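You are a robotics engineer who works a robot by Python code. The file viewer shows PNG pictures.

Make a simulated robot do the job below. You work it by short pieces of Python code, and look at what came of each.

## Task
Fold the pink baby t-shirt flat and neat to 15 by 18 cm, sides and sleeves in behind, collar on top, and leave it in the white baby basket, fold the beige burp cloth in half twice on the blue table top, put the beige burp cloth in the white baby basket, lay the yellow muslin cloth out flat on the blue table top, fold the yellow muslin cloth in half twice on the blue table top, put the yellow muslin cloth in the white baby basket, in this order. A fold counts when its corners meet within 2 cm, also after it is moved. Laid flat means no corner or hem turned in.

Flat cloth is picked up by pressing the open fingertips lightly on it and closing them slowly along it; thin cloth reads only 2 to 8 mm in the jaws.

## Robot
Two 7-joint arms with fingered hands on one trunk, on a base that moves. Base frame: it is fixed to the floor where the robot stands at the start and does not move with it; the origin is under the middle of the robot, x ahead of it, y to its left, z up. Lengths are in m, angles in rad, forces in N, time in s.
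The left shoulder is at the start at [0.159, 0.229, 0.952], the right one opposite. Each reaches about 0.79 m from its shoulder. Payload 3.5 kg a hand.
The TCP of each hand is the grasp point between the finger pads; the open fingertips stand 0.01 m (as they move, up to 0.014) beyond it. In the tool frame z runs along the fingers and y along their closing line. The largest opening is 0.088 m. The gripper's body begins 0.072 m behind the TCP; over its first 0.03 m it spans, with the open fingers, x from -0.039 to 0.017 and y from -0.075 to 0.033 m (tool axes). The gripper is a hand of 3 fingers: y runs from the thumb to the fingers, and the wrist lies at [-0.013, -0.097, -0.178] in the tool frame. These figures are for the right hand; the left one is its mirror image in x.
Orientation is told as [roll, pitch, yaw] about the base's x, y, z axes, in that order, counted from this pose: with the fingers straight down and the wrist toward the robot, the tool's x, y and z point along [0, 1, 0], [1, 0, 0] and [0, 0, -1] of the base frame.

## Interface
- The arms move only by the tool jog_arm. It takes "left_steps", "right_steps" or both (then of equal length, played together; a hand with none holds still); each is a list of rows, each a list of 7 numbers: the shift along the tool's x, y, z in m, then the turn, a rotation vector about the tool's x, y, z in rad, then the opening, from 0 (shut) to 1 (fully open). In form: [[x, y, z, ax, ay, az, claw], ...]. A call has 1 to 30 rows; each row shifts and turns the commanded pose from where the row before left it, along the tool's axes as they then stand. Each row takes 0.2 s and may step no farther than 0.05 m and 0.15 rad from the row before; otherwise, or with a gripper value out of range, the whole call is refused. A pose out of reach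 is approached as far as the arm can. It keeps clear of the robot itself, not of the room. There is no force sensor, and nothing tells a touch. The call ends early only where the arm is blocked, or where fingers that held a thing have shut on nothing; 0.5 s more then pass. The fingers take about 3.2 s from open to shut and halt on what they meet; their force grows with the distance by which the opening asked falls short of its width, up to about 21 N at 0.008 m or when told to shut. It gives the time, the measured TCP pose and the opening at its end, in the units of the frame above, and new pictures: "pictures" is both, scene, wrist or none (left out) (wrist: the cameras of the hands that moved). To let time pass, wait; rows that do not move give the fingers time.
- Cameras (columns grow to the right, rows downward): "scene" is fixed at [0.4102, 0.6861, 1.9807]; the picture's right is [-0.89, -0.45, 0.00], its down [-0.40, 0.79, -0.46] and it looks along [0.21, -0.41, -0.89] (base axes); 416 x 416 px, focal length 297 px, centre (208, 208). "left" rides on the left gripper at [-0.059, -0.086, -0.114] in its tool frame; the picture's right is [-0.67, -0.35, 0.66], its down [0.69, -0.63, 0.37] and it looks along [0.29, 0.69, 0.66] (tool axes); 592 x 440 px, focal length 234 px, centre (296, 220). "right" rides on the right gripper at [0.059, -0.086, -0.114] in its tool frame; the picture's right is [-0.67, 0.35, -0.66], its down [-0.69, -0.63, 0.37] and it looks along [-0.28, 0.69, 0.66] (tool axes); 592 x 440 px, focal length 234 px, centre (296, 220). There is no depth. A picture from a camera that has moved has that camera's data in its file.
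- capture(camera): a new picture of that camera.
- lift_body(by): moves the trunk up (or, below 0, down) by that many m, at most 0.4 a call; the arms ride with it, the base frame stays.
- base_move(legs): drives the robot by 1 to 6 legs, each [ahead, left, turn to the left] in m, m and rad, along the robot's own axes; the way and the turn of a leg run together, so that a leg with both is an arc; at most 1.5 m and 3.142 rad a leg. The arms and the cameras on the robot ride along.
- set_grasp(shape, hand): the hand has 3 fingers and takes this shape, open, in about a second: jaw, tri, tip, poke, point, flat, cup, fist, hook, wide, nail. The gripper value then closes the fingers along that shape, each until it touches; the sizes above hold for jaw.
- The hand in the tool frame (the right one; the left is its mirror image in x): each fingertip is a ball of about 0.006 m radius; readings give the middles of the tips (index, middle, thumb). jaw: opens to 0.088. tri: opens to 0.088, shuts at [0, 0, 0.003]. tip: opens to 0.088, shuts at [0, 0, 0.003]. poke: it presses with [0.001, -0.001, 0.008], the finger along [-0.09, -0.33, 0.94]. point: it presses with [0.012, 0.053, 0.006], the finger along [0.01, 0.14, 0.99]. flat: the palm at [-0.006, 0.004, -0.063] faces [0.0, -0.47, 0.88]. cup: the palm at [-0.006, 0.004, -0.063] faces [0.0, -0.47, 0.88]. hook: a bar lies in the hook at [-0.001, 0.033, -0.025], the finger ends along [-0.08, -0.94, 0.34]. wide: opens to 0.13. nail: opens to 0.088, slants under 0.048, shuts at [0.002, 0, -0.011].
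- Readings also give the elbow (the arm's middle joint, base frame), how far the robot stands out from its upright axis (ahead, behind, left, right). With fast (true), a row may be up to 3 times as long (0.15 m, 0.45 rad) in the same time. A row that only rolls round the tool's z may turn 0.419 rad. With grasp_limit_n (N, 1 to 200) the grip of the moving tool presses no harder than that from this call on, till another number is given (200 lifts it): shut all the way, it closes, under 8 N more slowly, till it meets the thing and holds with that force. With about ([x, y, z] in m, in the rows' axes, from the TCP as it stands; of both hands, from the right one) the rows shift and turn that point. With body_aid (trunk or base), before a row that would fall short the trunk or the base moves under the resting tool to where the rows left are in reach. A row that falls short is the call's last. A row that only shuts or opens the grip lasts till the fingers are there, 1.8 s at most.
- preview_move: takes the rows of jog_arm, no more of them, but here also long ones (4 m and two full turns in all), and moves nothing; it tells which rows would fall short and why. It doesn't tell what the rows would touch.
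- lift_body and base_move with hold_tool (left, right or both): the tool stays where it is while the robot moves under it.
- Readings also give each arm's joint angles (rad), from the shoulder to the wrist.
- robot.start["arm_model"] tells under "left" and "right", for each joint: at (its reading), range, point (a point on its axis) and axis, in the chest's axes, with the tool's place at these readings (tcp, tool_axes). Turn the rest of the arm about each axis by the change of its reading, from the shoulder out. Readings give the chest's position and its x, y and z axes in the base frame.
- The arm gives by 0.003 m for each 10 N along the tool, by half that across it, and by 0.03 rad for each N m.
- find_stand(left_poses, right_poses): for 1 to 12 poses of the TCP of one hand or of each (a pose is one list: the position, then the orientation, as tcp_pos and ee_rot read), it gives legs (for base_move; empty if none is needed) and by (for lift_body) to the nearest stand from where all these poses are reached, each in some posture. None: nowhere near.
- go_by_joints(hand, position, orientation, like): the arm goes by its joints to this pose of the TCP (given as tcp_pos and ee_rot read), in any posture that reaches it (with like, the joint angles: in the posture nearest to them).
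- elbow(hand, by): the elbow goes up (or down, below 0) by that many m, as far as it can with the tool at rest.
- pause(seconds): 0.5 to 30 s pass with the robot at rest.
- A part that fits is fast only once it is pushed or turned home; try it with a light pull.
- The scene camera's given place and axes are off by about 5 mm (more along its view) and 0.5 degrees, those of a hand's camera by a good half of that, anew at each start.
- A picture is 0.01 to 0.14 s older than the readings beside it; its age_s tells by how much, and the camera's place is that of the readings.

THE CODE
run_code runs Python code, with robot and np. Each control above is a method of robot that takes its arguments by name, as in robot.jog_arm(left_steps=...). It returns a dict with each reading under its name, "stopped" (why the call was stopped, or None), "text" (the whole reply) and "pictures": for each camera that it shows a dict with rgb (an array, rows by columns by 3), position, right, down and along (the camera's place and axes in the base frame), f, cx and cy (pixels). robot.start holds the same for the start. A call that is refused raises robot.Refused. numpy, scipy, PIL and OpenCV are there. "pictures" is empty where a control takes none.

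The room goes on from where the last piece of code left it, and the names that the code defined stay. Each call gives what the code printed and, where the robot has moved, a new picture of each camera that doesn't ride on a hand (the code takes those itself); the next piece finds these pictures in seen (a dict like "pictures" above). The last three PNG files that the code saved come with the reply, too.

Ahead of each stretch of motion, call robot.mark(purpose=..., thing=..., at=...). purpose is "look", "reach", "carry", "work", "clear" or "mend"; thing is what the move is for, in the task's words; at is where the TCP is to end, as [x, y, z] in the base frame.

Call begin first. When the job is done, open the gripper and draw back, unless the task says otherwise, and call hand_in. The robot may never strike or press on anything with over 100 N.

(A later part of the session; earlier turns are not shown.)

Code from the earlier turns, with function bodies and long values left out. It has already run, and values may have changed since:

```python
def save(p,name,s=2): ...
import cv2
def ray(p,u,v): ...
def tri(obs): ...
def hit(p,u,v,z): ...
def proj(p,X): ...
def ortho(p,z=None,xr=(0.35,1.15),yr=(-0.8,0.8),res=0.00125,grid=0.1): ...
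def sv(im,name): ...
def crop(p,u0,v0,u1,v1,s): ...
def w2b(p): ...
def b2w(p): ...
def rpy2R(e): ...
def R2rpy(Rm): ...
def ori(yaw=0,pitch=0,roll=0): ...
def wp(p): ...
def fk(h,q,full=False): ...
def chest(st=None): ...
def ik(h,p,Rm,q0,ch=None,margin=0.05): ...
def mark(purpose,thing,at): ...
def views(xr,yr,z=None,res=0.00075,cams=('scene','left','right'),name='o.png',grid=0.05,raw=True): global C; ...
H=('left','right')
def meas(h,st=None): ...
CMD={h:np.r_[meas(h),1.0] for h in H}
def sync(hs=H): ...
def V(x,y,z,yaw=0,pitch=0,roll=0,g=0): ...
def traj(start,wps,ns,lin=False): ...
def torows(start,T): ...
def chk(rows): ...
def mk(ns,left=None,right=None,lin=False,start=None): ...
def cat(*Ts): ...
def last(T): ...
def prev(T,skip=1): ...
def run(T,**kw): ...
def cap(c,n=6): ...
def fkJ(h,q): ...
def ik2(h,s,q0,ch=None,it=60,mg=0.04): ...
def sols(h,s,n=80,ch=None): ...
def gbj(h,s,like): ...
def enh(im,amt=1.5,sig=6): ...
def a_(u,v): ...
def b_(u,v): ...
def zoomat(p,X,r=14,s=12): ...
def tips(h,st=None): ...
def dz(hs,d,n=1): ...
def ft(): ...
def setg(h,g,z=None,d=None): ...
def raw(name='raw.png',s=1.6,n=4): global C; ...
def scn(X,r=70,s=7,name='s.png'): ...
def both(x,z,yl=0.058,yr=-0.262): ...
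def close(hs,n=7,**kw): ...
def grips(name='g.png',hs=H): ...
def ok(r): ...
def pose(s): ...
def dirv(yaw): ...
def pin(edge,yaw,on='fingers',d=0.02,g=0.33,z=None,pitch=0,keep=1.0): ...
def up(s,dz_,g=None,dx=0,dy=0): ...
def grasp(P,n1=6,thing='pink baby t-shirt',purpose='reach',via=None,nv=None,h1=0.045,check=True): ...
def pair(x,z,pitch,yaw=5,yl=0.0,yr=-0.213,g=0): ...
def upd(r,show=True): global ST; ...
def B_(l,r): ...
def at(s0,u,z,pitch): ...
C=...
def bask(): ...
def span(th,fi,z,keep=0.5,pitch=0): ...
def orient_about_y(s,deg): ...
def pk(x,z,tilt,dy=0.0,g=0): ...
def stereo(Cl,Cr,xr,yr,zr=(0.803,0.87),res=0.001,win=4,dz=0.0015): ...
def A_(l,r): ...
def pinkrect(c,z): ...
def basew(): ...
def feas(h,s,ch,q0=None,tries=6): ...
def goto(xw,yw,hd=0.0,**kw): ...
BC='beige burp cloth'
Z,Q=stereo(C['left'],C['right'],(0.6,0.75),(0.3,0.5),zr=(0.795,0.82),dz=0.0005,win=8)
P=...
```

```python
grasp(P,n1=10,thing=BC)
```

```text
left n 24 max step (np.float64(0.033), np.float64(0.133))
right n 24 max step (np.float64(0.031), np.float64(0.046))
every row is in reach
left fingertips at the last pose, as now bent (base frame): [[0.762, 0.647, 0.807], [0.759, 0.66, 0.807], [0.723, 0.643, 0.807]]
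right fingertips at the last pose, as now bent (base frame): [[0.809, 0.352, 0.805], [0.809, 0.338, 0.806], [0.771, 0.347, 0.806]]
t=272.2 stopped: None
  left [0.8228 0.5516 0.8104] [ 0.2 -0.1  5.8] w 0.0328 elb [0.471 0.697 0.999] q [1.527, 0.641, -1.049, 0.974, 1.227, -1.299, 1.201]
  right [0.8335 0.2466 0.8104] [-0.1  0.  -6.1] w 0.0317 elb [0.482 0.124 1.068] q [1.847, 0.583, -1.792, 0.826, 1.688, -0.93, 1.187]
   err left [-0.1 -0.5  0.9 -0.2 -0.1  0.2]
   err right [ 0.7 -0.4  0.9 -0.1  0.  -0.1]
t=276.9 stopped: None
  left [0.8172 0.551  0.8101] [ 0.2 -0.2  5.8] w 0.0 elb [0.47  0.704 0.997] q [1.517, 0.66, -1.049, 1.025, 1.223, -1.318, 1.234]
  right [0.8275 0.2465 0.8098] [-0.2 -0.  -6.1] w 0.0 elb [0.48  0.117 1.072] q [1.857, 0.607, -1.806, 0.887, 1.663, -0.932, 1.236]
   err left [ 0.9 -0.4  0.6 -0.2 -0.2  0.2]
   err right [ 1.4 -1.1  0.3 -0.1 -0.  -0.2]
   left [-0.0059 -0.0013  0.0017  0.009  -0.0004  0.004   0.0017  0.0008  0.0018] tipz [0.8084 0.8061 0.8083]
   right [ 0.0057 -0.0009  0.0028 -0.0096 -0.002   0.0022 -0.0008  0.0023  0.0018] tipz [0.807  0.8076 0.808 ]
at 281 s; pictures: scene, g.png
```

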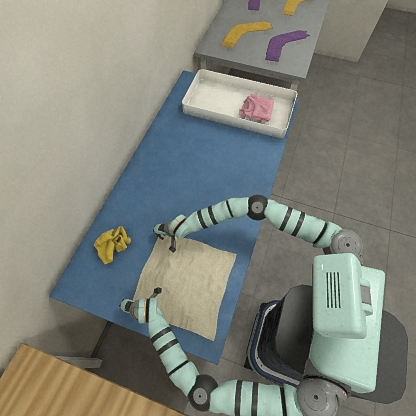

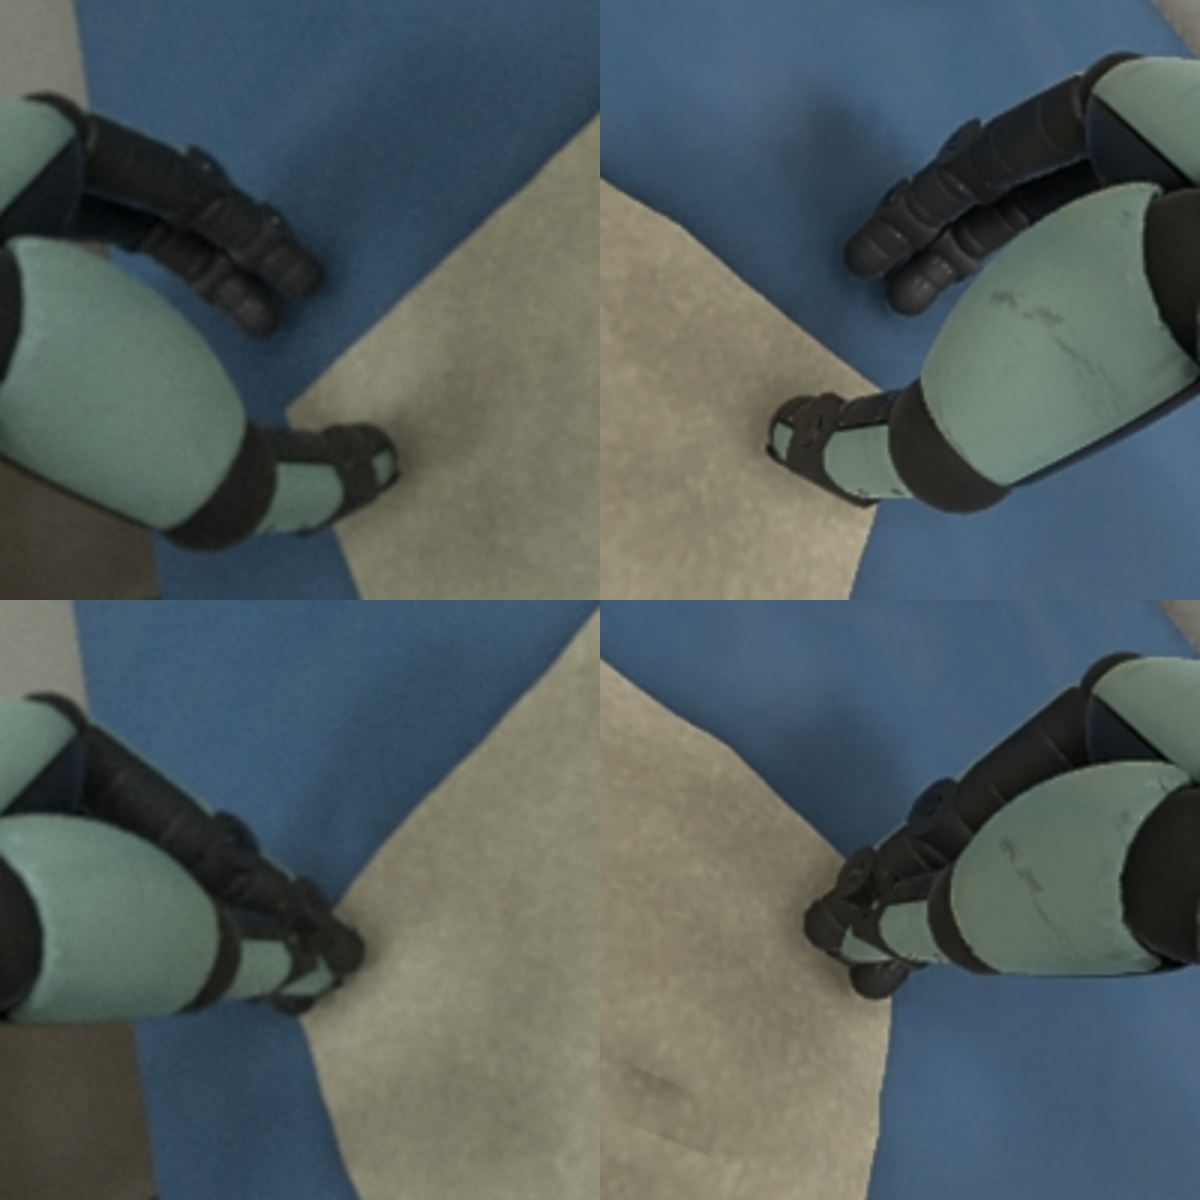

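```python
views((0.45,0.9),(0.18,0.62),z=0.806,res=0.0008,grid=0.05)
sv(np.hstack([enh(crop(C[h],250,220,370,340,7)) for h in H]),'g.png')
```

```text
at 291 s; pictures: o.png, raw.png, g.png
```

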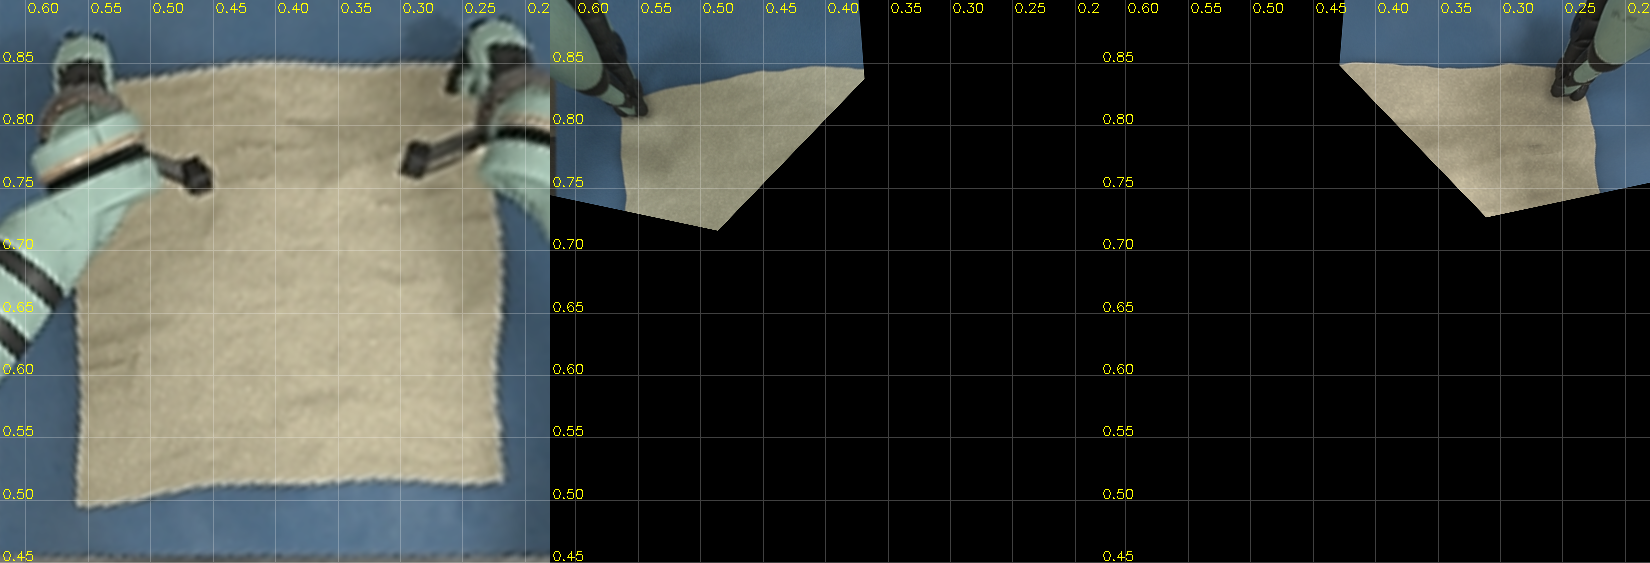

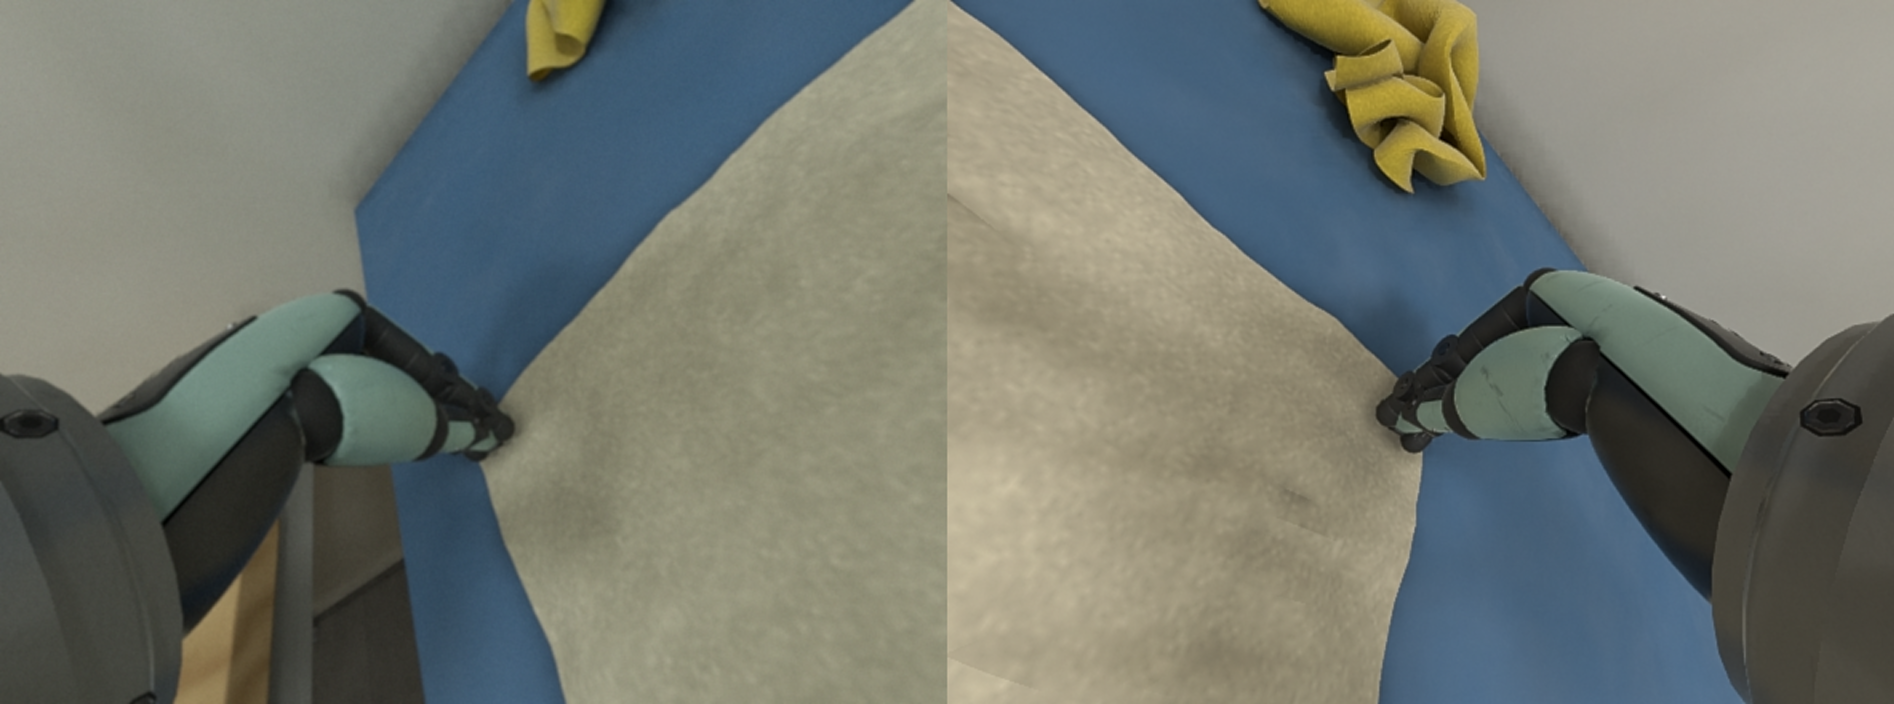

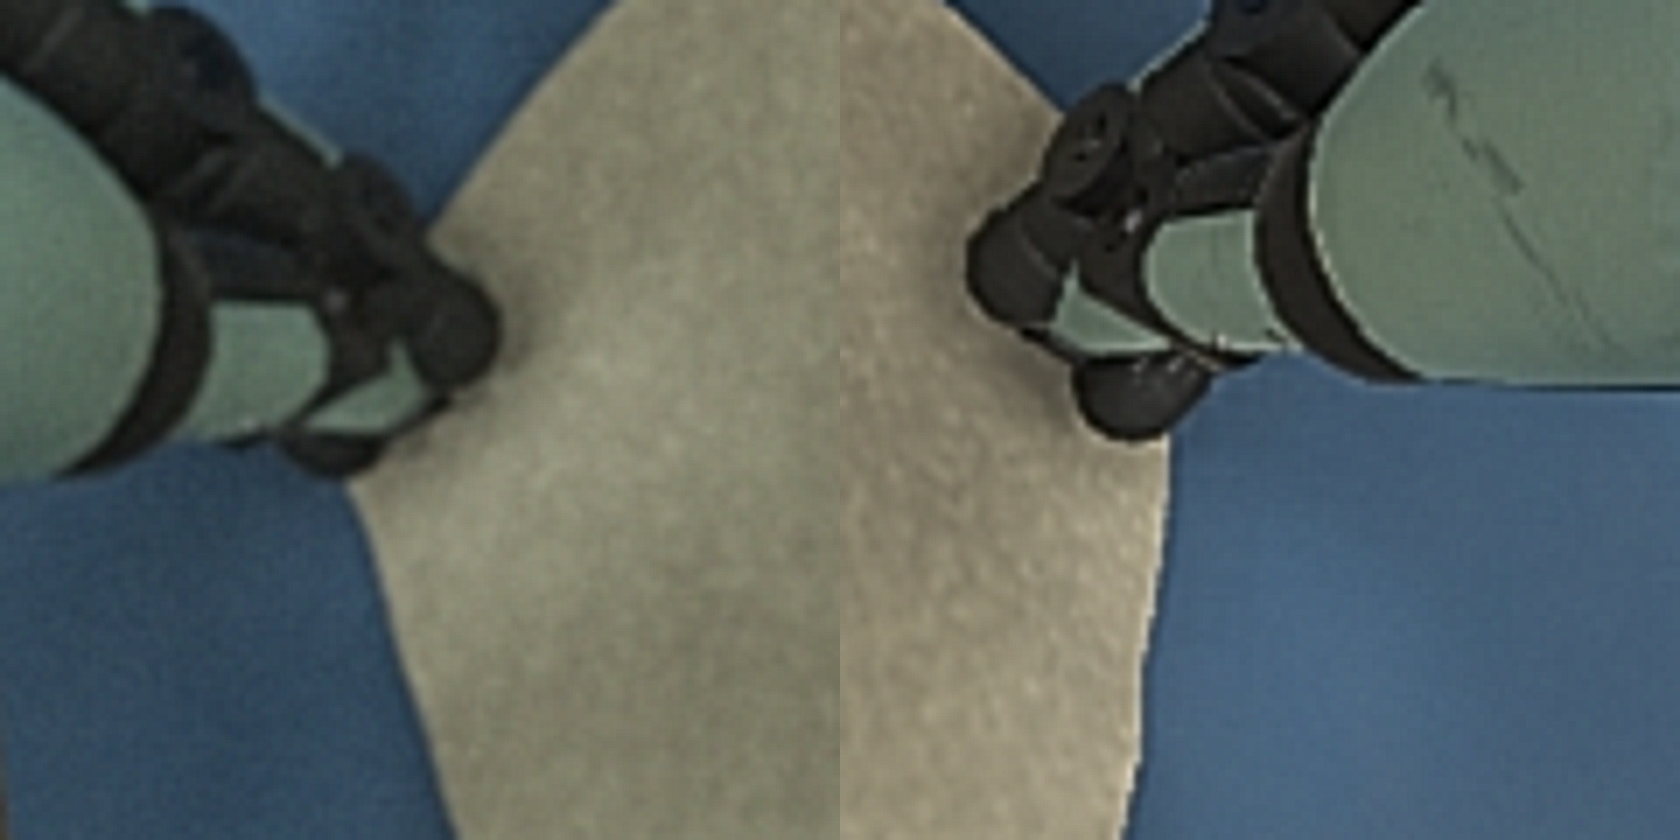

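```python
T=mk([2,6],left=[up(CMD['left'],0.014),V(0.802,0.546,0.83,12,0,0,0.42)],right=[up(CMD['right'],0.014),V(0.820,0.256,0.83,-12,0,0,0.42)])
r=prev(T)
if ok(r):
    mark('mend',BC,[0.82,0.256,0.83]);run(T)
    C={c:cap(c,3) for c in ('scene','left','right')}
    sv(np.hstack([ortho(C['left'],z=0.806,xr=(0.74,0.89),yr=(0.46,0.61),res=0.00025,grid=0.02),ortho(C['right'],z=0.806,xr=(0.74,0.89),yr=(0.19,0.34),res=0.00025,grid=0.02),ortho(C['scene'],z=0.806,xr=(0.45,0.9),yr=(0.18,0.62),res=0.00075,grid=0.05)[:600]]),'o.png');ft()
```

```text
left n 8 max step (np.float64(0.008), np.float64(0.025))
right n 8 max step (np.float64(0.008), np.float64(0.025))
every row is in reach
left fingertips at the last pose, as now bent (base frame): [[0.73, 0.635, 0.828], [0.726, 0.649, 0.827], [0.729, 0.642, 0.828]]
right fingertips at the last pose, as now bent (base frame): [[0.783, 0.361, 0.827], [0.78, 0.346, 0.827], [0.784, 0.353, 0.828]]
t=296.4 stopped: None
  left [0.8021 0.5453 0.8308] [ 0.1  0.  12. ] w 0.0361 elb [0.47  0.71  1.006] q [1.534, 0.688, -1.045, 1.14, 1.246, -1.485, 1.457]
  right [0.8196 0.2561 0.8298] [  0.    0.  -11.9] w 0.0361 elb [0.479 0.121 1.09 ] q [1.916, 0.614, -1.829, 0.955, 1.662, -1.035, 1.433]
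   err left [ 0.1 -0.7  0.8 -0.   0.   0.1]
   err right [-0.4  0.1 -0.2  0.1  0.   0. ]
Traceback (most recent call last):
  File "code91", line 6, in <module>
    sv(np.hstack([ortho(C['left'],z=0.806,xr=(0.74,0.89),yr=(0.46,0.61),res=0.00025,grid=0.02),ortho(C['right'],z=0.806,xr=(0.74,0.89),yr=(0.19,0.34),res=0.00025,grid=0.02),ortho(C['scene'],z=0.806,xr=(0.45,0.9),yr=(0.18,0.62),res=0.00075,grid=0.05)[:600]]),'o.png');ft()
       ~~~~~~~~~^^^^^^^^^^^^^^^^^^^^^^^^^^^^^^^^^^^^^^^^^^^^^^^^^^^^^^^^^^^^^^^^^^^^^^^^^^^^^^^^^^^^^^^^^^^^^^^^^^^^^^^^^^^^^^^^^^^^^^^^^^^^^^^^^^^^^^^^^^^^^^^^^^^^^^^^^^^^^^^^^^^^^^^^^^^^^^^^^^^^^^^^^^^^^^^^^^^^^^^^^^^^^^^^^^^^^^^^^^^^^^^^^^^^^^^^^^^^^^^^^
ValueError: all the input array dimensions except for the concatenation axis must match exactly, but along dimension 0, the array at index 0 has size 601 and the array at index 2 has size 600
at 296 s; pictures: scene
```

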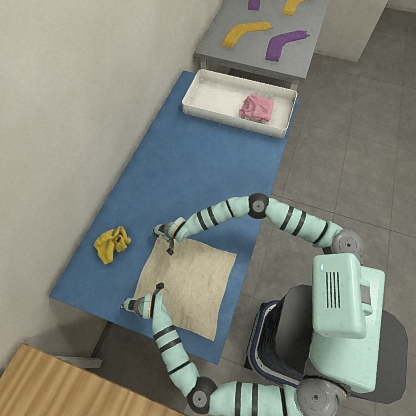

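```python
def hs(ims):
    m=max(i.shape[0] for i in ims);return np.hstack([np.pad(i,((0,m-i.shape[0]),(0,0),(0,0))) for i in ims])
def loc(c,xy,z=0.806,r=0.075,res=0.00025,grid=0.02,mk_=None):
    xr=(xy[0]-r,xy[0]+r);yr=(xy[1]-r,xy[1]+r);im=ortho(C[c],z=z,xr=xr,yr=yr,res=res,grid=grid)
    for p in (mk_ or []): cv2.circle(im,(int((yr[1]-p[1])/res),int((xr[1]-p[0])/res)),4,(255,0,0),-1)
    return im
sv(hs([loc('left',(0.815,0.535),mk_=list(tips('left'))),loc('right',(0.815,0.265),mk_=list(tips('right'))),ortho(C['scene'],z=0.806,xr=(0.45,0.9),yr=(0.18,0.62),res=0.00075,grid=0.05)]),'o.png');ft()
```

```text
left [-0.0057  0.0241  0.0043  0.009   0.0241  0.0031  0.     -0.0249  0.0021] tipz [0.8265 0.8277 0.8287]
   right [ 0.0049  0.0242  0.0041 -0.0087  0.0253  0.0035  0.     -0.0251  0.0024] tipz [0.8257 0.8263 0.8274]
at 296 s; pictures: o.png
```

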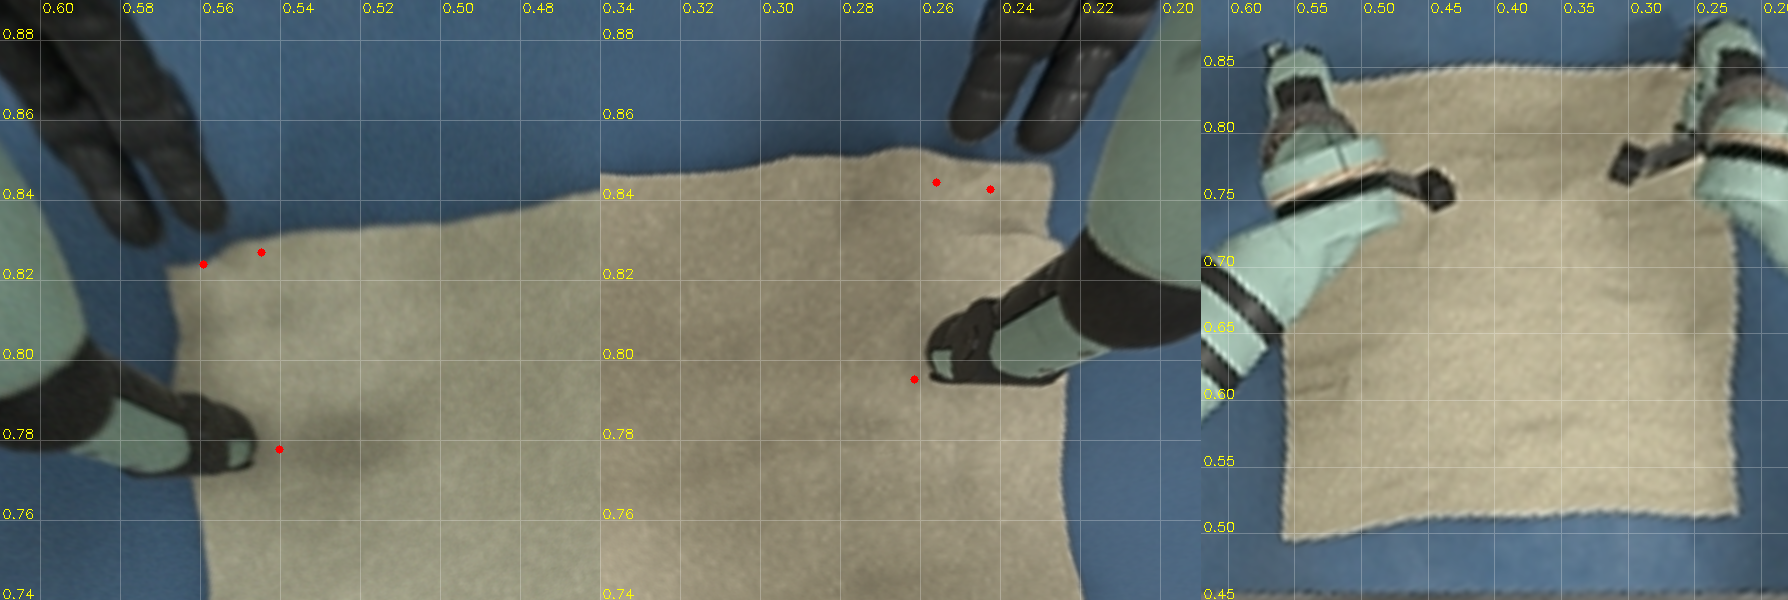

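```python
def rid(c,yaw,g=0.42,z=0.8098,keep=0.7,pitch=0):
    c=np.array(c);b=c-dirv(yaw)*0.044*g*keep
    return V(*c,z,yaw,pitch,0,g),V(*b,z,yaw,pitch,0,0)
def grasp2(P,n=3,thing=BC,purpose='reach',rate=0.04,**kw):
    hs_=list(P);T=mk([n,2],**{h:[up(P[h][0],0.006),P[h][0]] for h in hs_})
    k=int(np.ceil(max(P[h][0][6] for h in hs_)/rate))
    T2=mk([k,1],**{h:[P[h][1],P[h][1]] for h in hs_},lin=True,start=last(T))
    if not ok(prev(cat(T,T2))): return False
    mark(purpose,thing,P[hs_[-1]][1][:3]);r=run(T)
    if r['stopped']: return False
    a=[crop(cap(h,2),200,150,400,350,3) for h in hs_]
    run(T2,**kw);b=[crop(cap(h,2),200,150,400,350,3) for h in hs_]
    sv(np.vstack([np.hstack(a),np.hstack(b)]),'g.png');ft();return True
P={'left':rid([0.7965,0.5435],12),'right':rid([0.8195,0.254],-12)}
grasp2(P)
```

```text
left n 17 max step (np.float64(0.007), np.float64(0.0))
right n 17 max step (np.float64(0.006), np.float64(0.0))
every row is in reach
left fingertips at the last pose, as now bent (base frame): [[0.736, 0.636, 0.806], [0.731, 0.649, 0.807], [0.688, 0.625, 0.808]]
right fingertips at the last pose, as now bent (base frame): [[0.794, 0.357, 0.805], [0.793, 0.343, 0.806], [0.744, 0.356, 0.807]]
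t=297.8 stopped: None
  left [0.7961 0.5432 0.8106] [ 0.1  0.  12. ] w 0.0361 elb [0.467 0.712 0.998] q [1.511, 0.689, -1.084, 1.161, 1.22, -1.449, 1.487]
  right [0.82   0.2539 0.8105] [  0.   -0.2 -11.9] w 0.0365 elb [0.481 0.122 1.078] q [1.881, 0.597, -1.833, 0.934, 1.627, -1.002, 1.438]
   err left [-0.4 -0.3  0.8 -0.   0.   0.1]
   err right [ 0.5 -0.1  0.7  0.1 -0.2  0. ]
t=300.6 stopped: None
  left [0.7833 0.5408 0.8107] [ 0.1  0.  12. ] w 0.0 elb [0.464 0.721 0.997] q [1.494, 0.717, -1.084, 1.244, 1.223, -1.489, 1.546]
  right [0.8067 0.2566 0.811 ] [  0.   -0.1 -11.9] w 0.0 elb [0.479 0.115 1.09 ] q [1.916, 0.632, -1.881, 1.04, 1.607, -0.997, 1.524]
   err left [-0.6 -0.1  0.9 -0.   0.   0.1]
   err right [-0.1 -0.1  1.2  0.1 -0.1  0. ]
   left [-0.0058  0.0028  0.0038  0.009   0.0042  0.003  -0.0003 -0.0043  0.003 ] tipz [0.8069 0.8077 0.8077]
   right [ 0.0045  0.003   0.0044 -0.0094  0.0004  0.0044 -0.0005 -0.0037  0.0031] tipz [0.8066 0.8066 0.8079]
at 303 s; pictures: scene, g.png
```

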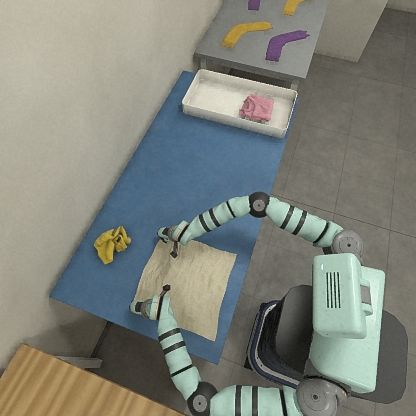

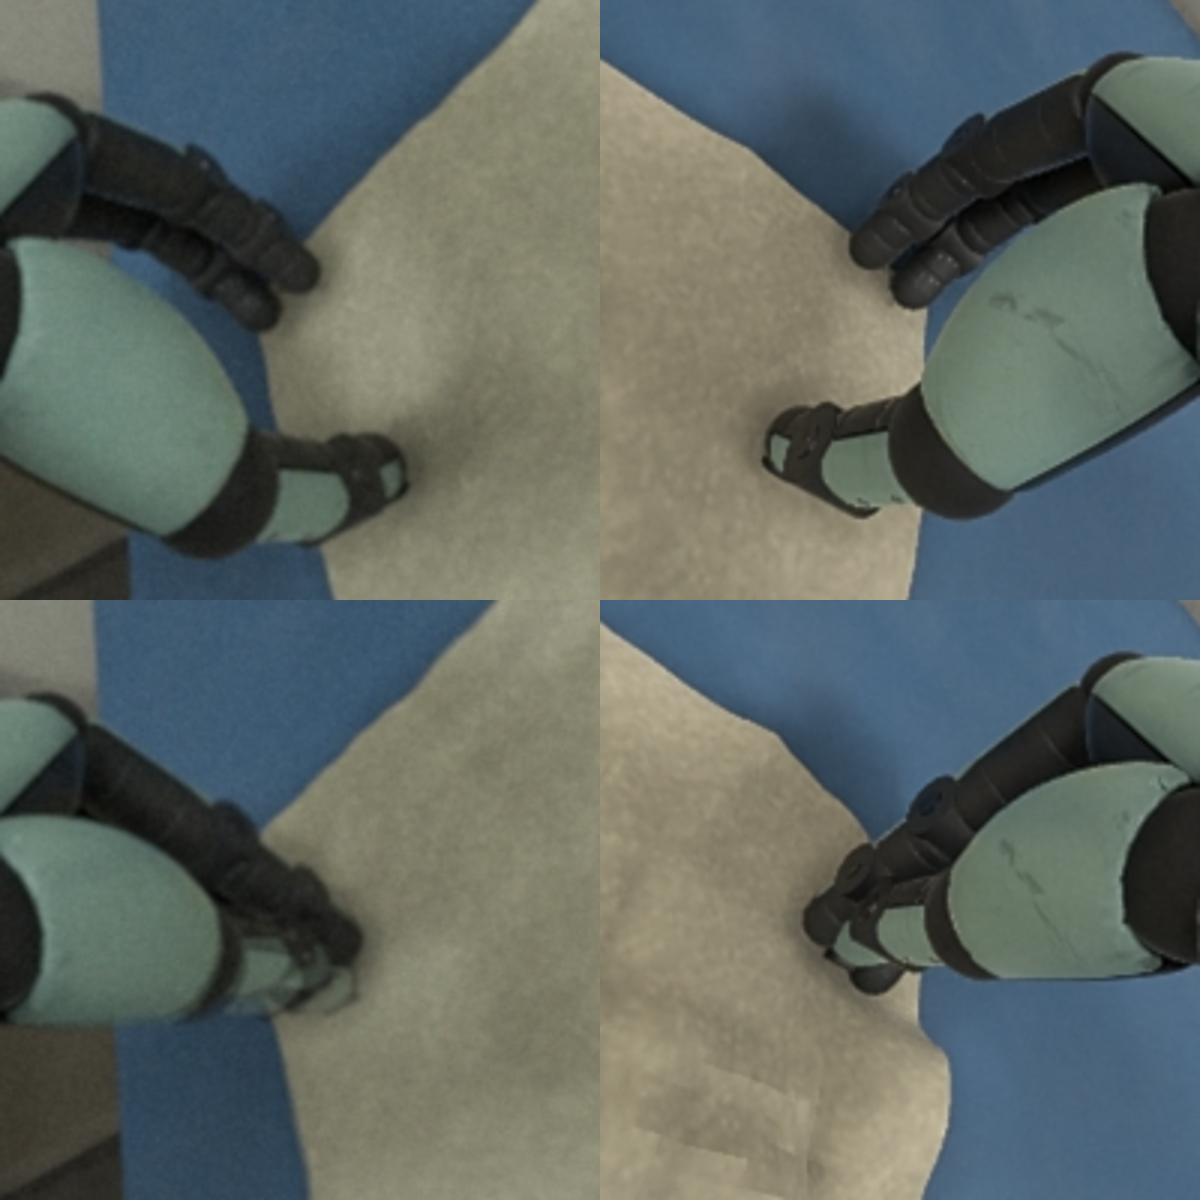

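```python
T=mk([2,6],left=[up(CMD['left'],0.012),V(0.796,0.542,0.826,12,-2,0,0.46)],right=[up(CMD['right'],0.012),V(0.81,0.256,0.826,-12,-2,0,0.46)])
r=prev(T)
if ok(r):
    mark('mend',BC,[0.81,0.256,0.826]);run(T)
    C={c:cap(c,3) for c in ('scene','left','right')}
    sv(hs([loc('left',(0.815,0.535),mk_=list(tips('left'))),loc('right',(0.815,0.265),mk_=list(tips('right'))),ortho(C['scene'],z=0.806,xr=(0.45,0.9),yr=(0.18,0.62),res=0.00075,grid=0.05)]),'o.png');ft()
```

```text
left n 8 max step (np.float64(0.006), np.float64(0.008))
right n 8 max step (np.float64(0.006), np.float64(0.008))
every row is in reach
left fingertips at the last pose, as now bent (base frame): [[0.726, 0.63, 0.823], [0.722, 0.645, 0.823], [0.726, 0.637, 0.824]]
right fingertips at the last pose, as now bent (base frame): [[0.773, 0.359, 0.823], [0.771, 0.346, 0.823], [0.773, 0.352, 0.824]]
t=307.5 stopped: None
  left [0.7961 0.5415 0.8267] [ 0.1 -2.  11.9] w 0.033 elb [0.466 0.716 1.003] q [1.52, 0.71, -1.073, 1.213, 1.203, -1.478, 1.524]
  right [0.81   0.2554 0.8259] [  0.1  -2.  -11.9] w 0.0353 elb [0.477 0.11  1.1  ] q [1.941, 0.654, -1.883, 1.077, 1.573, -1.0, 1.56]
   err left [ 0.1 -0.5  0.7 -0.1 -0.   0.1]
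   err right [-0.  -0.6 -0.1  0.1 -0.   0.1]
   left [-0.0066  0.0242  0.003   0.0078  0.0239  0.0031 -0.0001 -0.0248  0.0027] tipz [0.8245 0.8245 0.8231]
   right [ 0.0052  0.025   0.0035 -0.0092  0.0252  0.0034  0.0002 -0.0249  0.0018] tipz [0.8233 0.8234 0.8232]
at 308 s; pictures: scene, o.png
```

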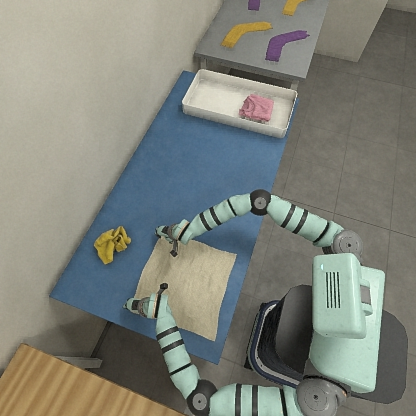

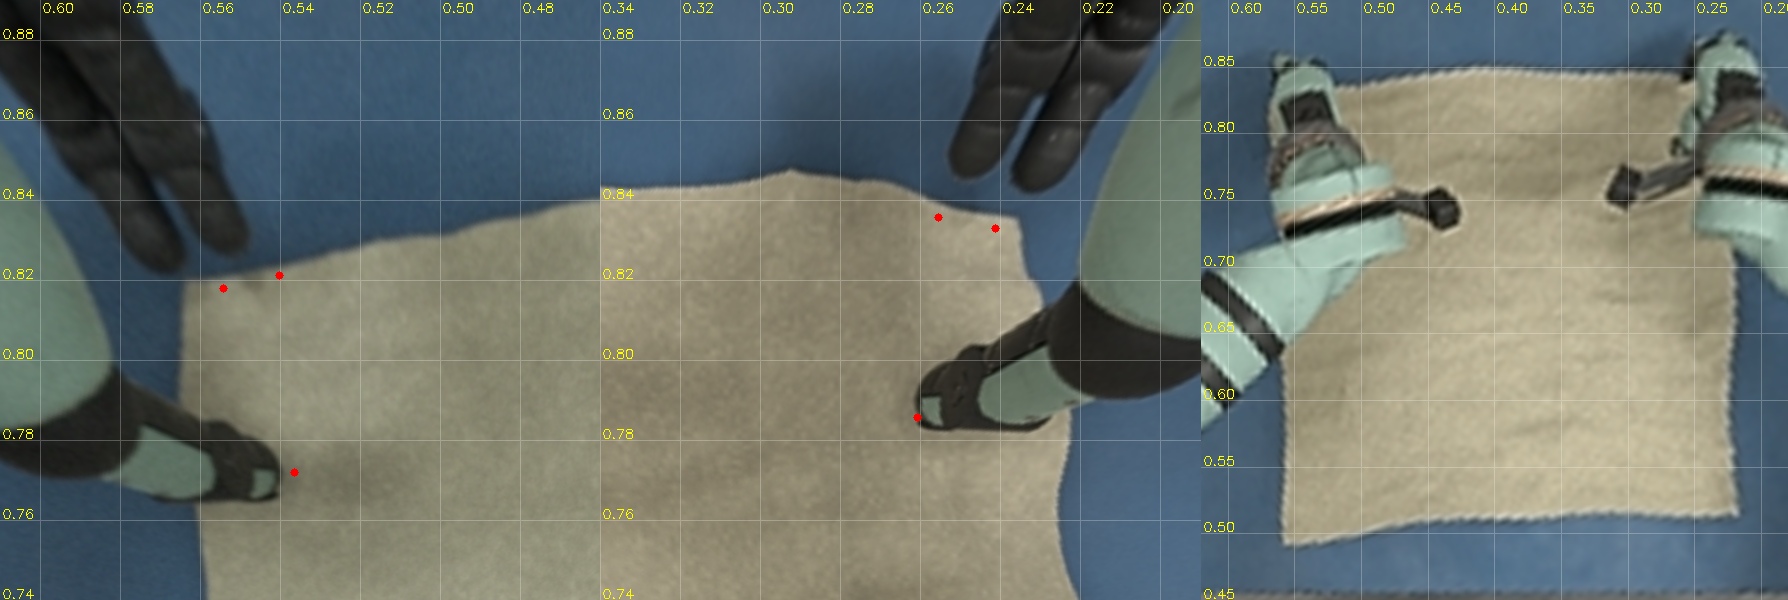

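```python
P={'left':rid([0.787,0.540],12,g=0.46,z=0.8068,pitch=-2),'right':rid([0.8025,0.259],-12,g=0.46,z=0.8072,pitch=-2)}
T=mk([3,2],**{h:[up(P[h][0],0.007),P[h][0]] for h in H})
mark('reach',BC,P['right'][0][:3]);run(T);ft()
sv(np.hstack([crop(cap(h,2),200,150,400,350,4) for h in H]),'g.png')
```

```text
t=309.0 stopped: None
  left [0.7854 0.5392 0.811 ] [ 0.  -1.9 11.9] w 0.0395 elb [0.464 0.721 0.994] q [1.485, 0.712, -1.082, 1.251, 1.175, -1.471, 1.557]
  right [0.8012 0.2591 0.8107] [  0.2  -1.9 -11.9] w 0.0401 elb [0.477 0.11  1.093] q [1.922, 0.648, -1.894, 1.105, 1.531, -0.988, 1.611]
   err left [-1.6 -0.8  4.2 -0.1  0.1  0. ]
   err right [-1.3  0.1  3.5  0.1  0.1  0.2]
   left [-0.0064  0.0269  0.0029  0.0094  0.0268  0.0028  0.     -0.0257  0.0022] tipz [0.809  0.8091 0.808 ]
   right [ 0.0046  0.0252  0.0034 -0.0096  0.0268  0.0031 -0.0003 -0.0252  0.0021] tipz [0.8081 0.8085 0.8078]
at 309 s; pictures: scene, g.png
```

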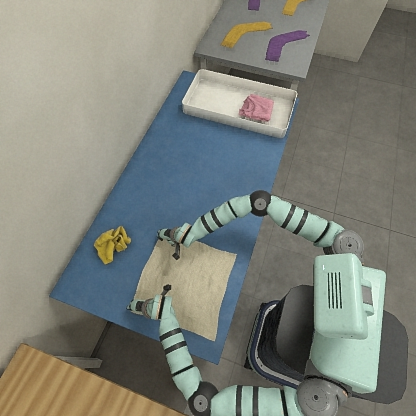

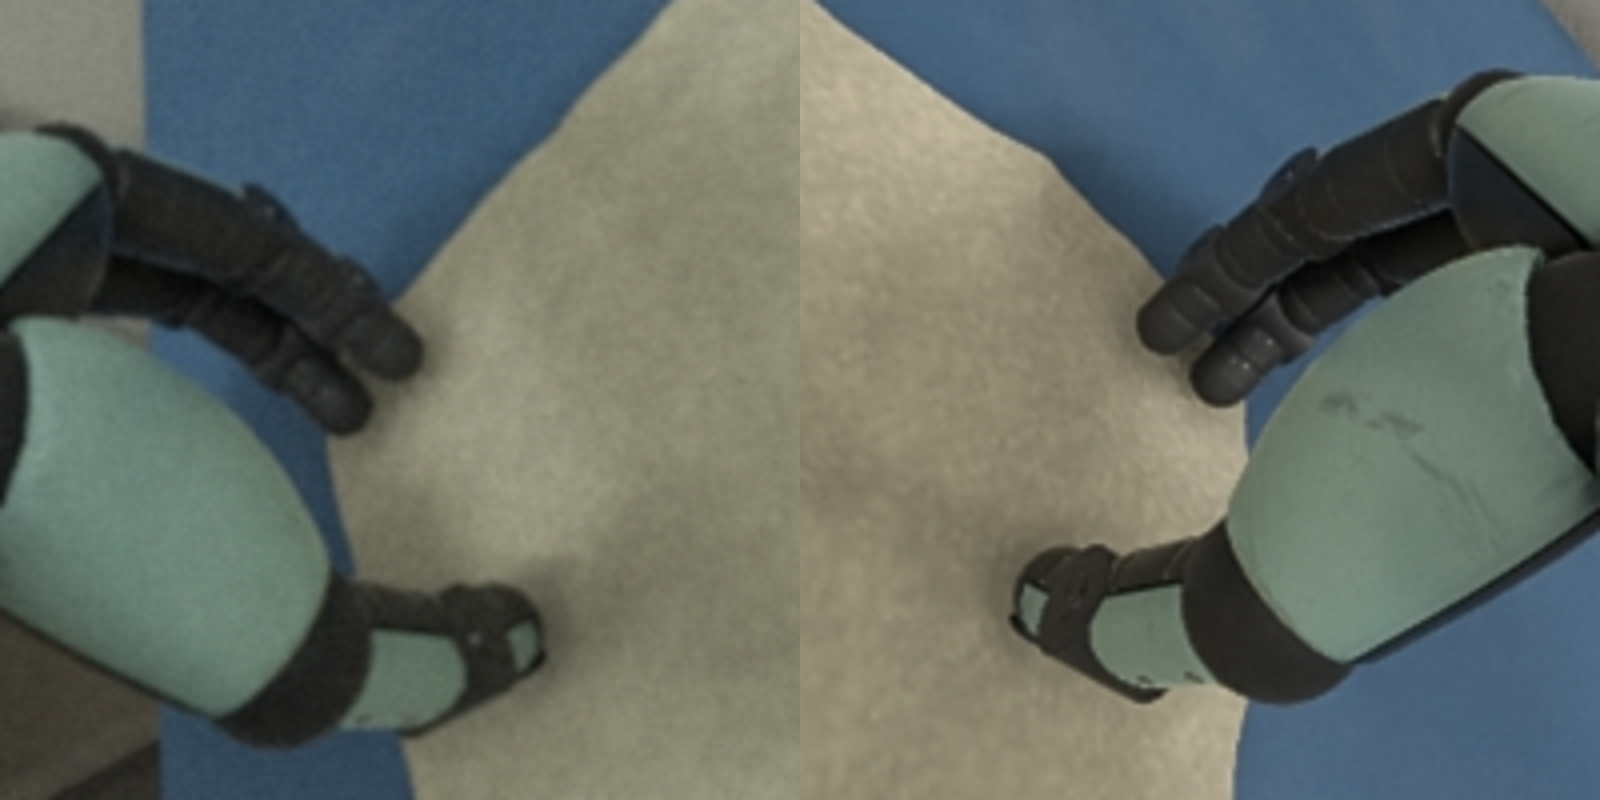

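```python
P={'left':rid([0.787,0.540],12,g=0.46,z=0.8075,pitch=-2,keep=0.3),'right':rid([0.8025,0.259],-12,g=0.46,z=0.8075,pitch=-2,keep=0.3)}
mid={h:P[h][0]+(P[h][1]-P[h][0])*0.5 for h in H}
run(mk([7],**{h:[mid[h]] for h in H},lin=True));ft()
sv(np.hstack([crop(cap(h,2),200,150,400,350,4) for h in H]),'g.png')
```

```text
t=312.1 stopped: None
  left [0.7838 0.5394 0.8102] [ 0.1 -2.  12. ] w 0.0202 elb [0.463 0.723 0.994] q [1.482, 0.719, -1.082, 1.271, 1.173, -1.48, 1.573]
  right [0.799  0.2598 0.8096] [  0.2  -2.  -11.9] w 0.0187 elb [0.477 0.109 1.095] q [1.927, 0.654, -1.899, 1.129, 1.517, -0.991, 1.635]
   err left [-0.2  0.   2.7 -0.  -0.   0.1]
   err right [-0.5  0.2  2.1  0.1 -0.   0.2]
   left [-0.0052  0.0165  0.0025  0.0093  0.0156  0.0022 -0.0012 -0.0124  0.002 ] tipz [0.8083 0.8086 0.8078]
   right [ 0.0054  0.0141  0.0025 -0.0093  0.0143  0.0029  0.0012 -0.0112  0.0007] tipz [0.8076 0.8072 0.8085]
at 312 s; pictures: scene, g.png
```

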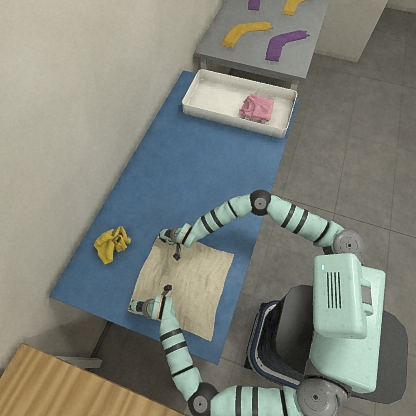

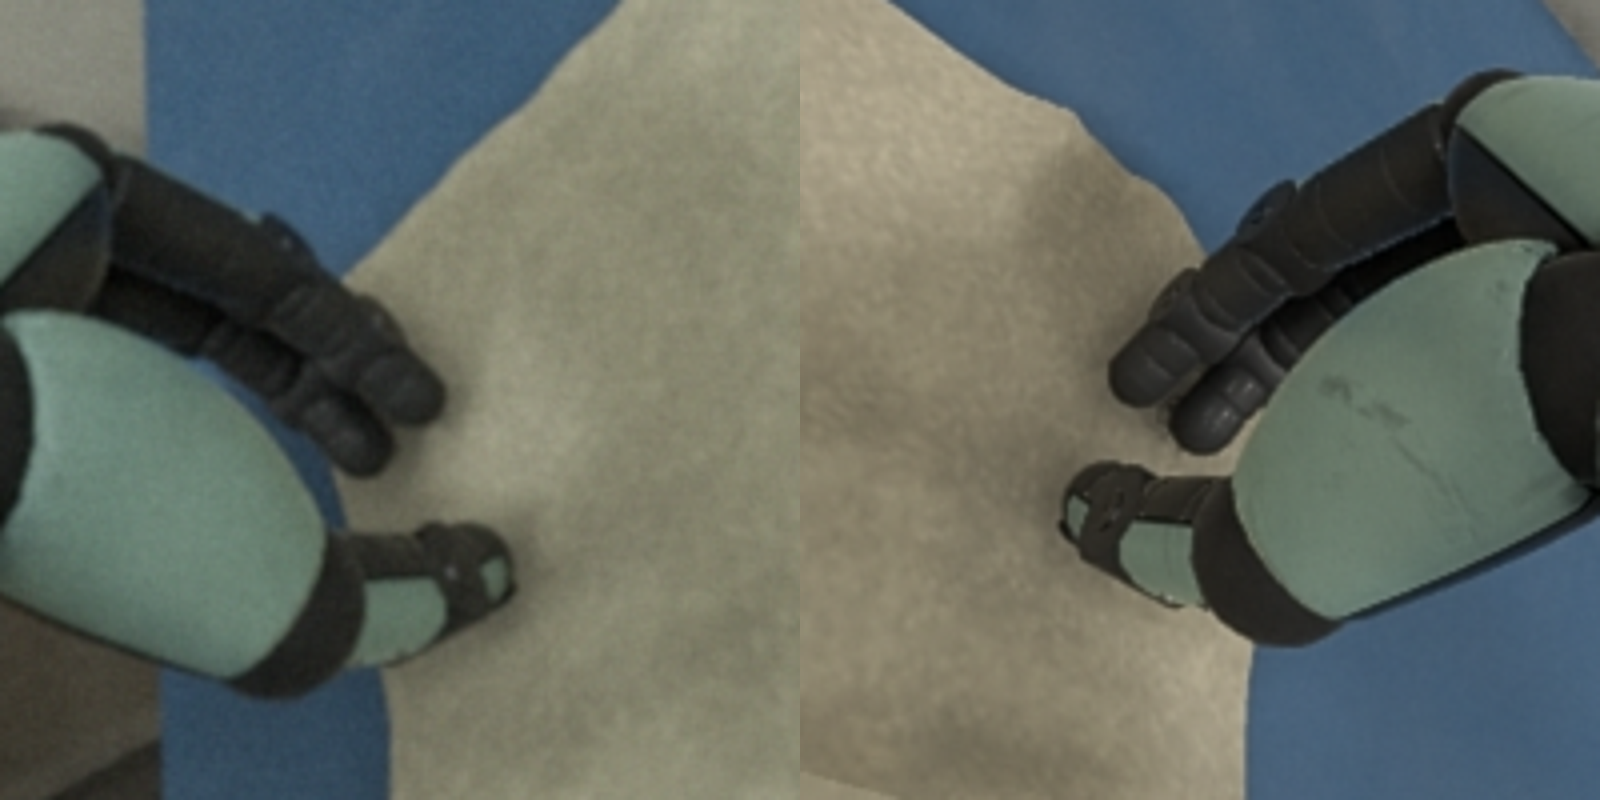

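```python
T=mk([2,8],left=[up(CMD['left'],0.016),V(0.70,0.535,0.93,-4,0,0,0.8)],right=[up(CMD['right'],0.016),V(0.70,0.26,0.93,4,0,0,0.8)])
r=prev(T)
if ok(r):
    mark('mend',BC,[0.70,0.26,0.93]);run(T)
    C={c:cap(c,4) for c in ('scene','left','right')}
    sv(hs([ortho(C[c],z=0.806,xr=(0.46,0.9),yr=(0.18,0.62),res=0.0007,grid=0.05) for c in ('scene','left','right')]),'o.png');ft()
```

```text
left n 10 max step (np.float64(0.024), np.float64(0.052))
right n 10 max step (np.float64(0.026), np.float64(0.052))
every row is in reach
left fingertips at the last pose, as now bent (base frame): [[0.645, 0.613, 0.926], [0.644, 0.627, 0.926], [0.613, 0.616, 0.927]]
right fingertips at the last pose, as now bent (base frame): [[0.675, 0.351, 0.927], [0.679, 0.338, 0.927], [0.652, 0.343, 0.929]]
t=315.3 stopped: None
  left [0.6993 0.5352 0.9304] [ 0.3  0.  -3.7] w 0.0727 elb [0.439 0.786 1.056] q [1.583, 1.0, -0.983, 1.728, 1.557, -1.693, 1.511]
  right [0.6997 0.2593 0.93  ] [-0.1  0.   3.7] w 0.072 elb [0.422 0.026 1.187] q [2.19, 1.03, -1.847, 1.71, 1.648, -1.098, 1.513]
   err left [-0.7  0.2  0.4  0.3  0.   0.3]
   err right [-0.3 -0.7  0.  -0.3  0.  -0.1]
   left [-0.0051  0.0414  0.0038  0.0092  0.0413  0.0034  0.     -0.0426  0.0026] tipz [0.9266 0.927  0.9278]
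   right [ 0.0049  0.0411  0.0043 -0.0101  0.041   0.0049  0.0001 -0.042   0.0029] tipz [0.9257 0.9251 0.9271]
at 315 s; pictures: scene, o.png
```

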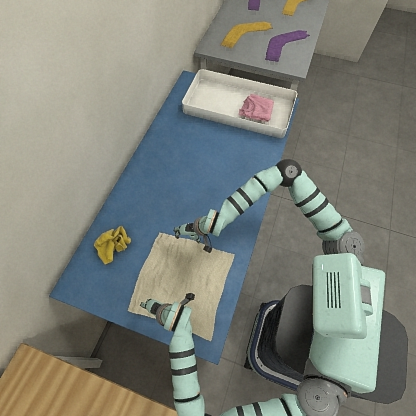

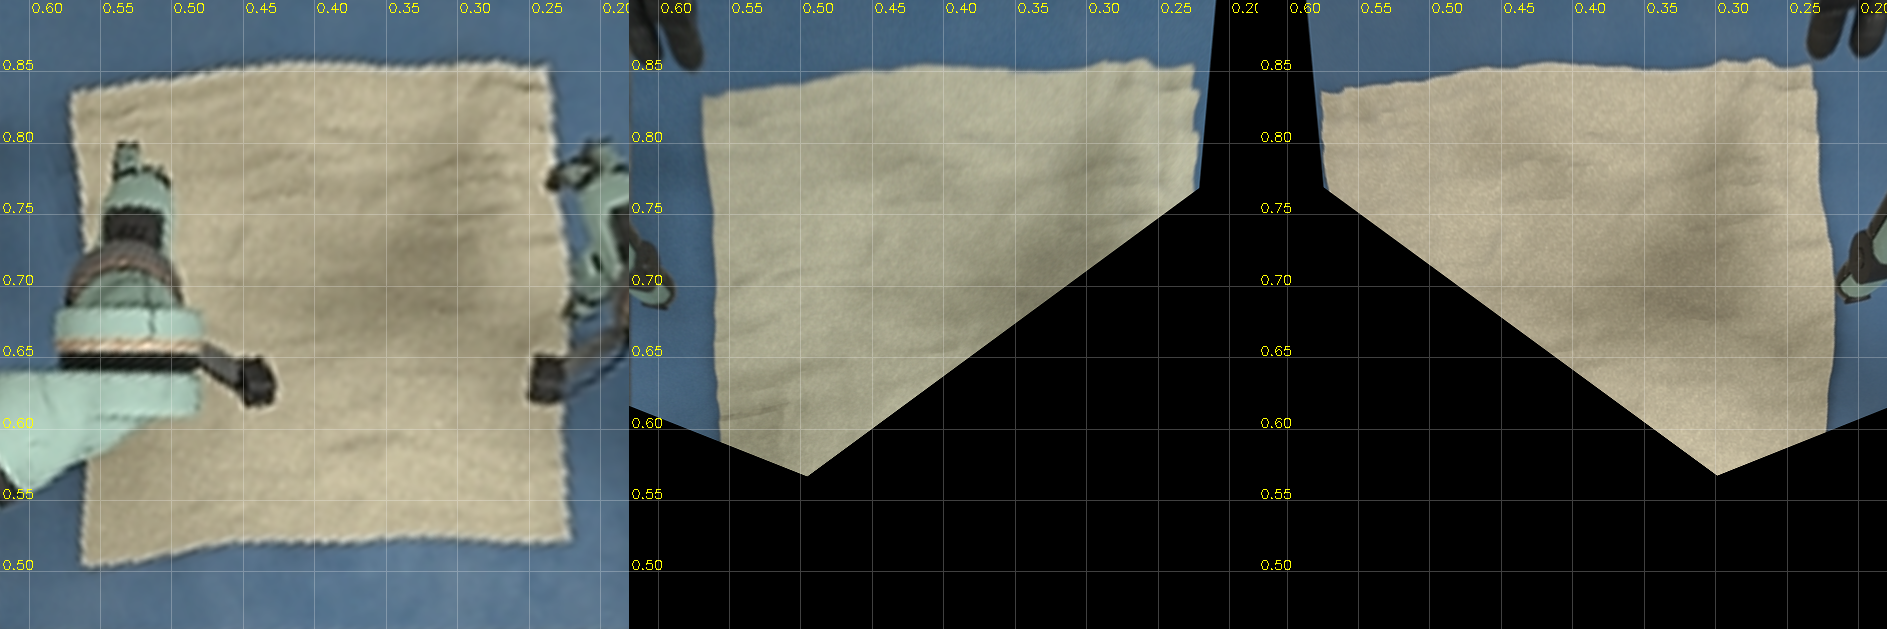

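```python
P={'left':rid([0.6672,0.539],2.5,g=0.95,z=0.809,pitch=-0.7,keep=0),'right':rid([0.6842,0.240],2.5,g=0.95,z=0.809,pitch=-0.7,keep=0)}
T=mk([5,2],**{h:[up(P[h][0],0.009),P[h][0]] for h in H})
mid={h:P[h][0]+(P[h][1]-P[h][0])*0.45 for h in H}
T2=mk([10],**{h:[mid[h]] for h in H},lin=True,start=last(T))
if ok(prev(cat(T,T2))):
    mark('reach',BC,P['right'][0][:3]);run(T);ft()
    a=[crop(cap(h,2),150,100,450,400,2) for h in H]
    run(T2);ft()
    b=[crop(cap(h,2),150,100,450,400,2) for h in H]
    sv(np.vstack([np.hstack(a),np.hstack(b)]),'g.png')
```

```text
left n 17 max step (np.float64(0.033), np.float64(0.034))
right n 17 max step (np.float64(0.032), np.float64(0.009))
every row is in reach
left fingertips at the last pose, as now bent (base frame): [[0.637, 0.619, 0.806], [0.635, 0.632, 0.806], [0.554, 0.61, 0.806]]
right fingertips at the last pose, as now bent (base frame): [[0.689, 0.334, 0.805], [0.692, 0.319, 0.805], [0.608, 0.315, 0.805]]
t=317.3 stopped: None
  left [0.666  0.5384 0.8098] [ 0.  -0.5  2.5] w 0.0802 elb [0.424 0.799 0.994] q [1.356, 0.977, -1.08, 1.876, 1.243, -1.621, 1.763]
  right [0.6842 0.24   0.8098] [-0.1 -0.5  2.6] w 0.0798 elb [0.439 0.016 1.129] q [1.974, 1.005, -1.915, 1.791, 1.241, -0.977, 1.772]
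   err left [-1.2 -0.6  0.8 -0.   0.2  0. ]
   err right [ 0.   0.   0.8  0.1  0.2 -0.1]
   left [-0.0051  0.0459  0.0046  0.0095  0.0483  0.0028  0.0003 -0.0486  0.0019] tipz [0.8056 0.8074 0.8075]
   right [ 0.0051  0.047   0.003  -0.0095  0.0481  0.0034  0.0002 -0.0482  0.0014] tipz [0.8072 0.8069 0.808 ]
t=321.5 stopped: stopped in row 8 (left hand): the held thing left the tool; the commanded pose is now the measured one
  left [0.6661 0.5385 0.8104] [-0.  -0.6  2.5] w 0.0552 elb [0.424 0.799 0.994] q [1.356, 0.979, -1.079, 1.878, 1.243, -1.623, 1.763]
  right [0.6839 0.2399 0.8108] [ 0.1 -0.4  2.7] w 0.0454 elb [0.438 0.015 1.13 ] q [1.976, 1.009, -1.915, 1.792, 1.244, -0.976, 1.768]
clock: 321.5
left_tcp_pos: [0.595, 0.6162, 0.8104]
left_ee_rot: [0.0, -0.011, 0.166]
left_grip_width: 0.0552
left_shape: jaw
left_fingertips: [[-0.0048, 0.0321, 0.0029], [0.0093, 0.0327, 0.0027], [-0.0005, -0.0354, 0.0032]]
left_joint angles: [1.356, 0.979, -1.079, 1.878, 1.243, -1.623, 1.763]
left_elbow: [0.323, 0.845, 0.994]
right_tcp_pos: [0.6493, 0.322, 0.8108]
right_ee_rot: [0.002, -0.007, 0.171]
right_grip_width: 0.0454
right_shape: jaw
right_fingertips: [[0.0047, 0.0276, 0.0043], [-0.0092, 0.0283, 0.003], [-0.0003, -0.0296, 0.0016]]
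right_joint angles: [1.976, 1.009, -1.915, 1.792, 1.24
   left [-0.0048  0.0321  0.0029  0.0093  0.0327  0.0027 -0.0005 -0.0354  0.0032] tipz [0.8079 0.8081 0.8068]
   right [ 0.0047  0.0276  0.0043 -0.0092  0.0283  0.003  -0.0003 -0.0296  0.0016] tipz [0.8067 0.808  0.809 ]
at 322 s; pictures: scene, g.png
```

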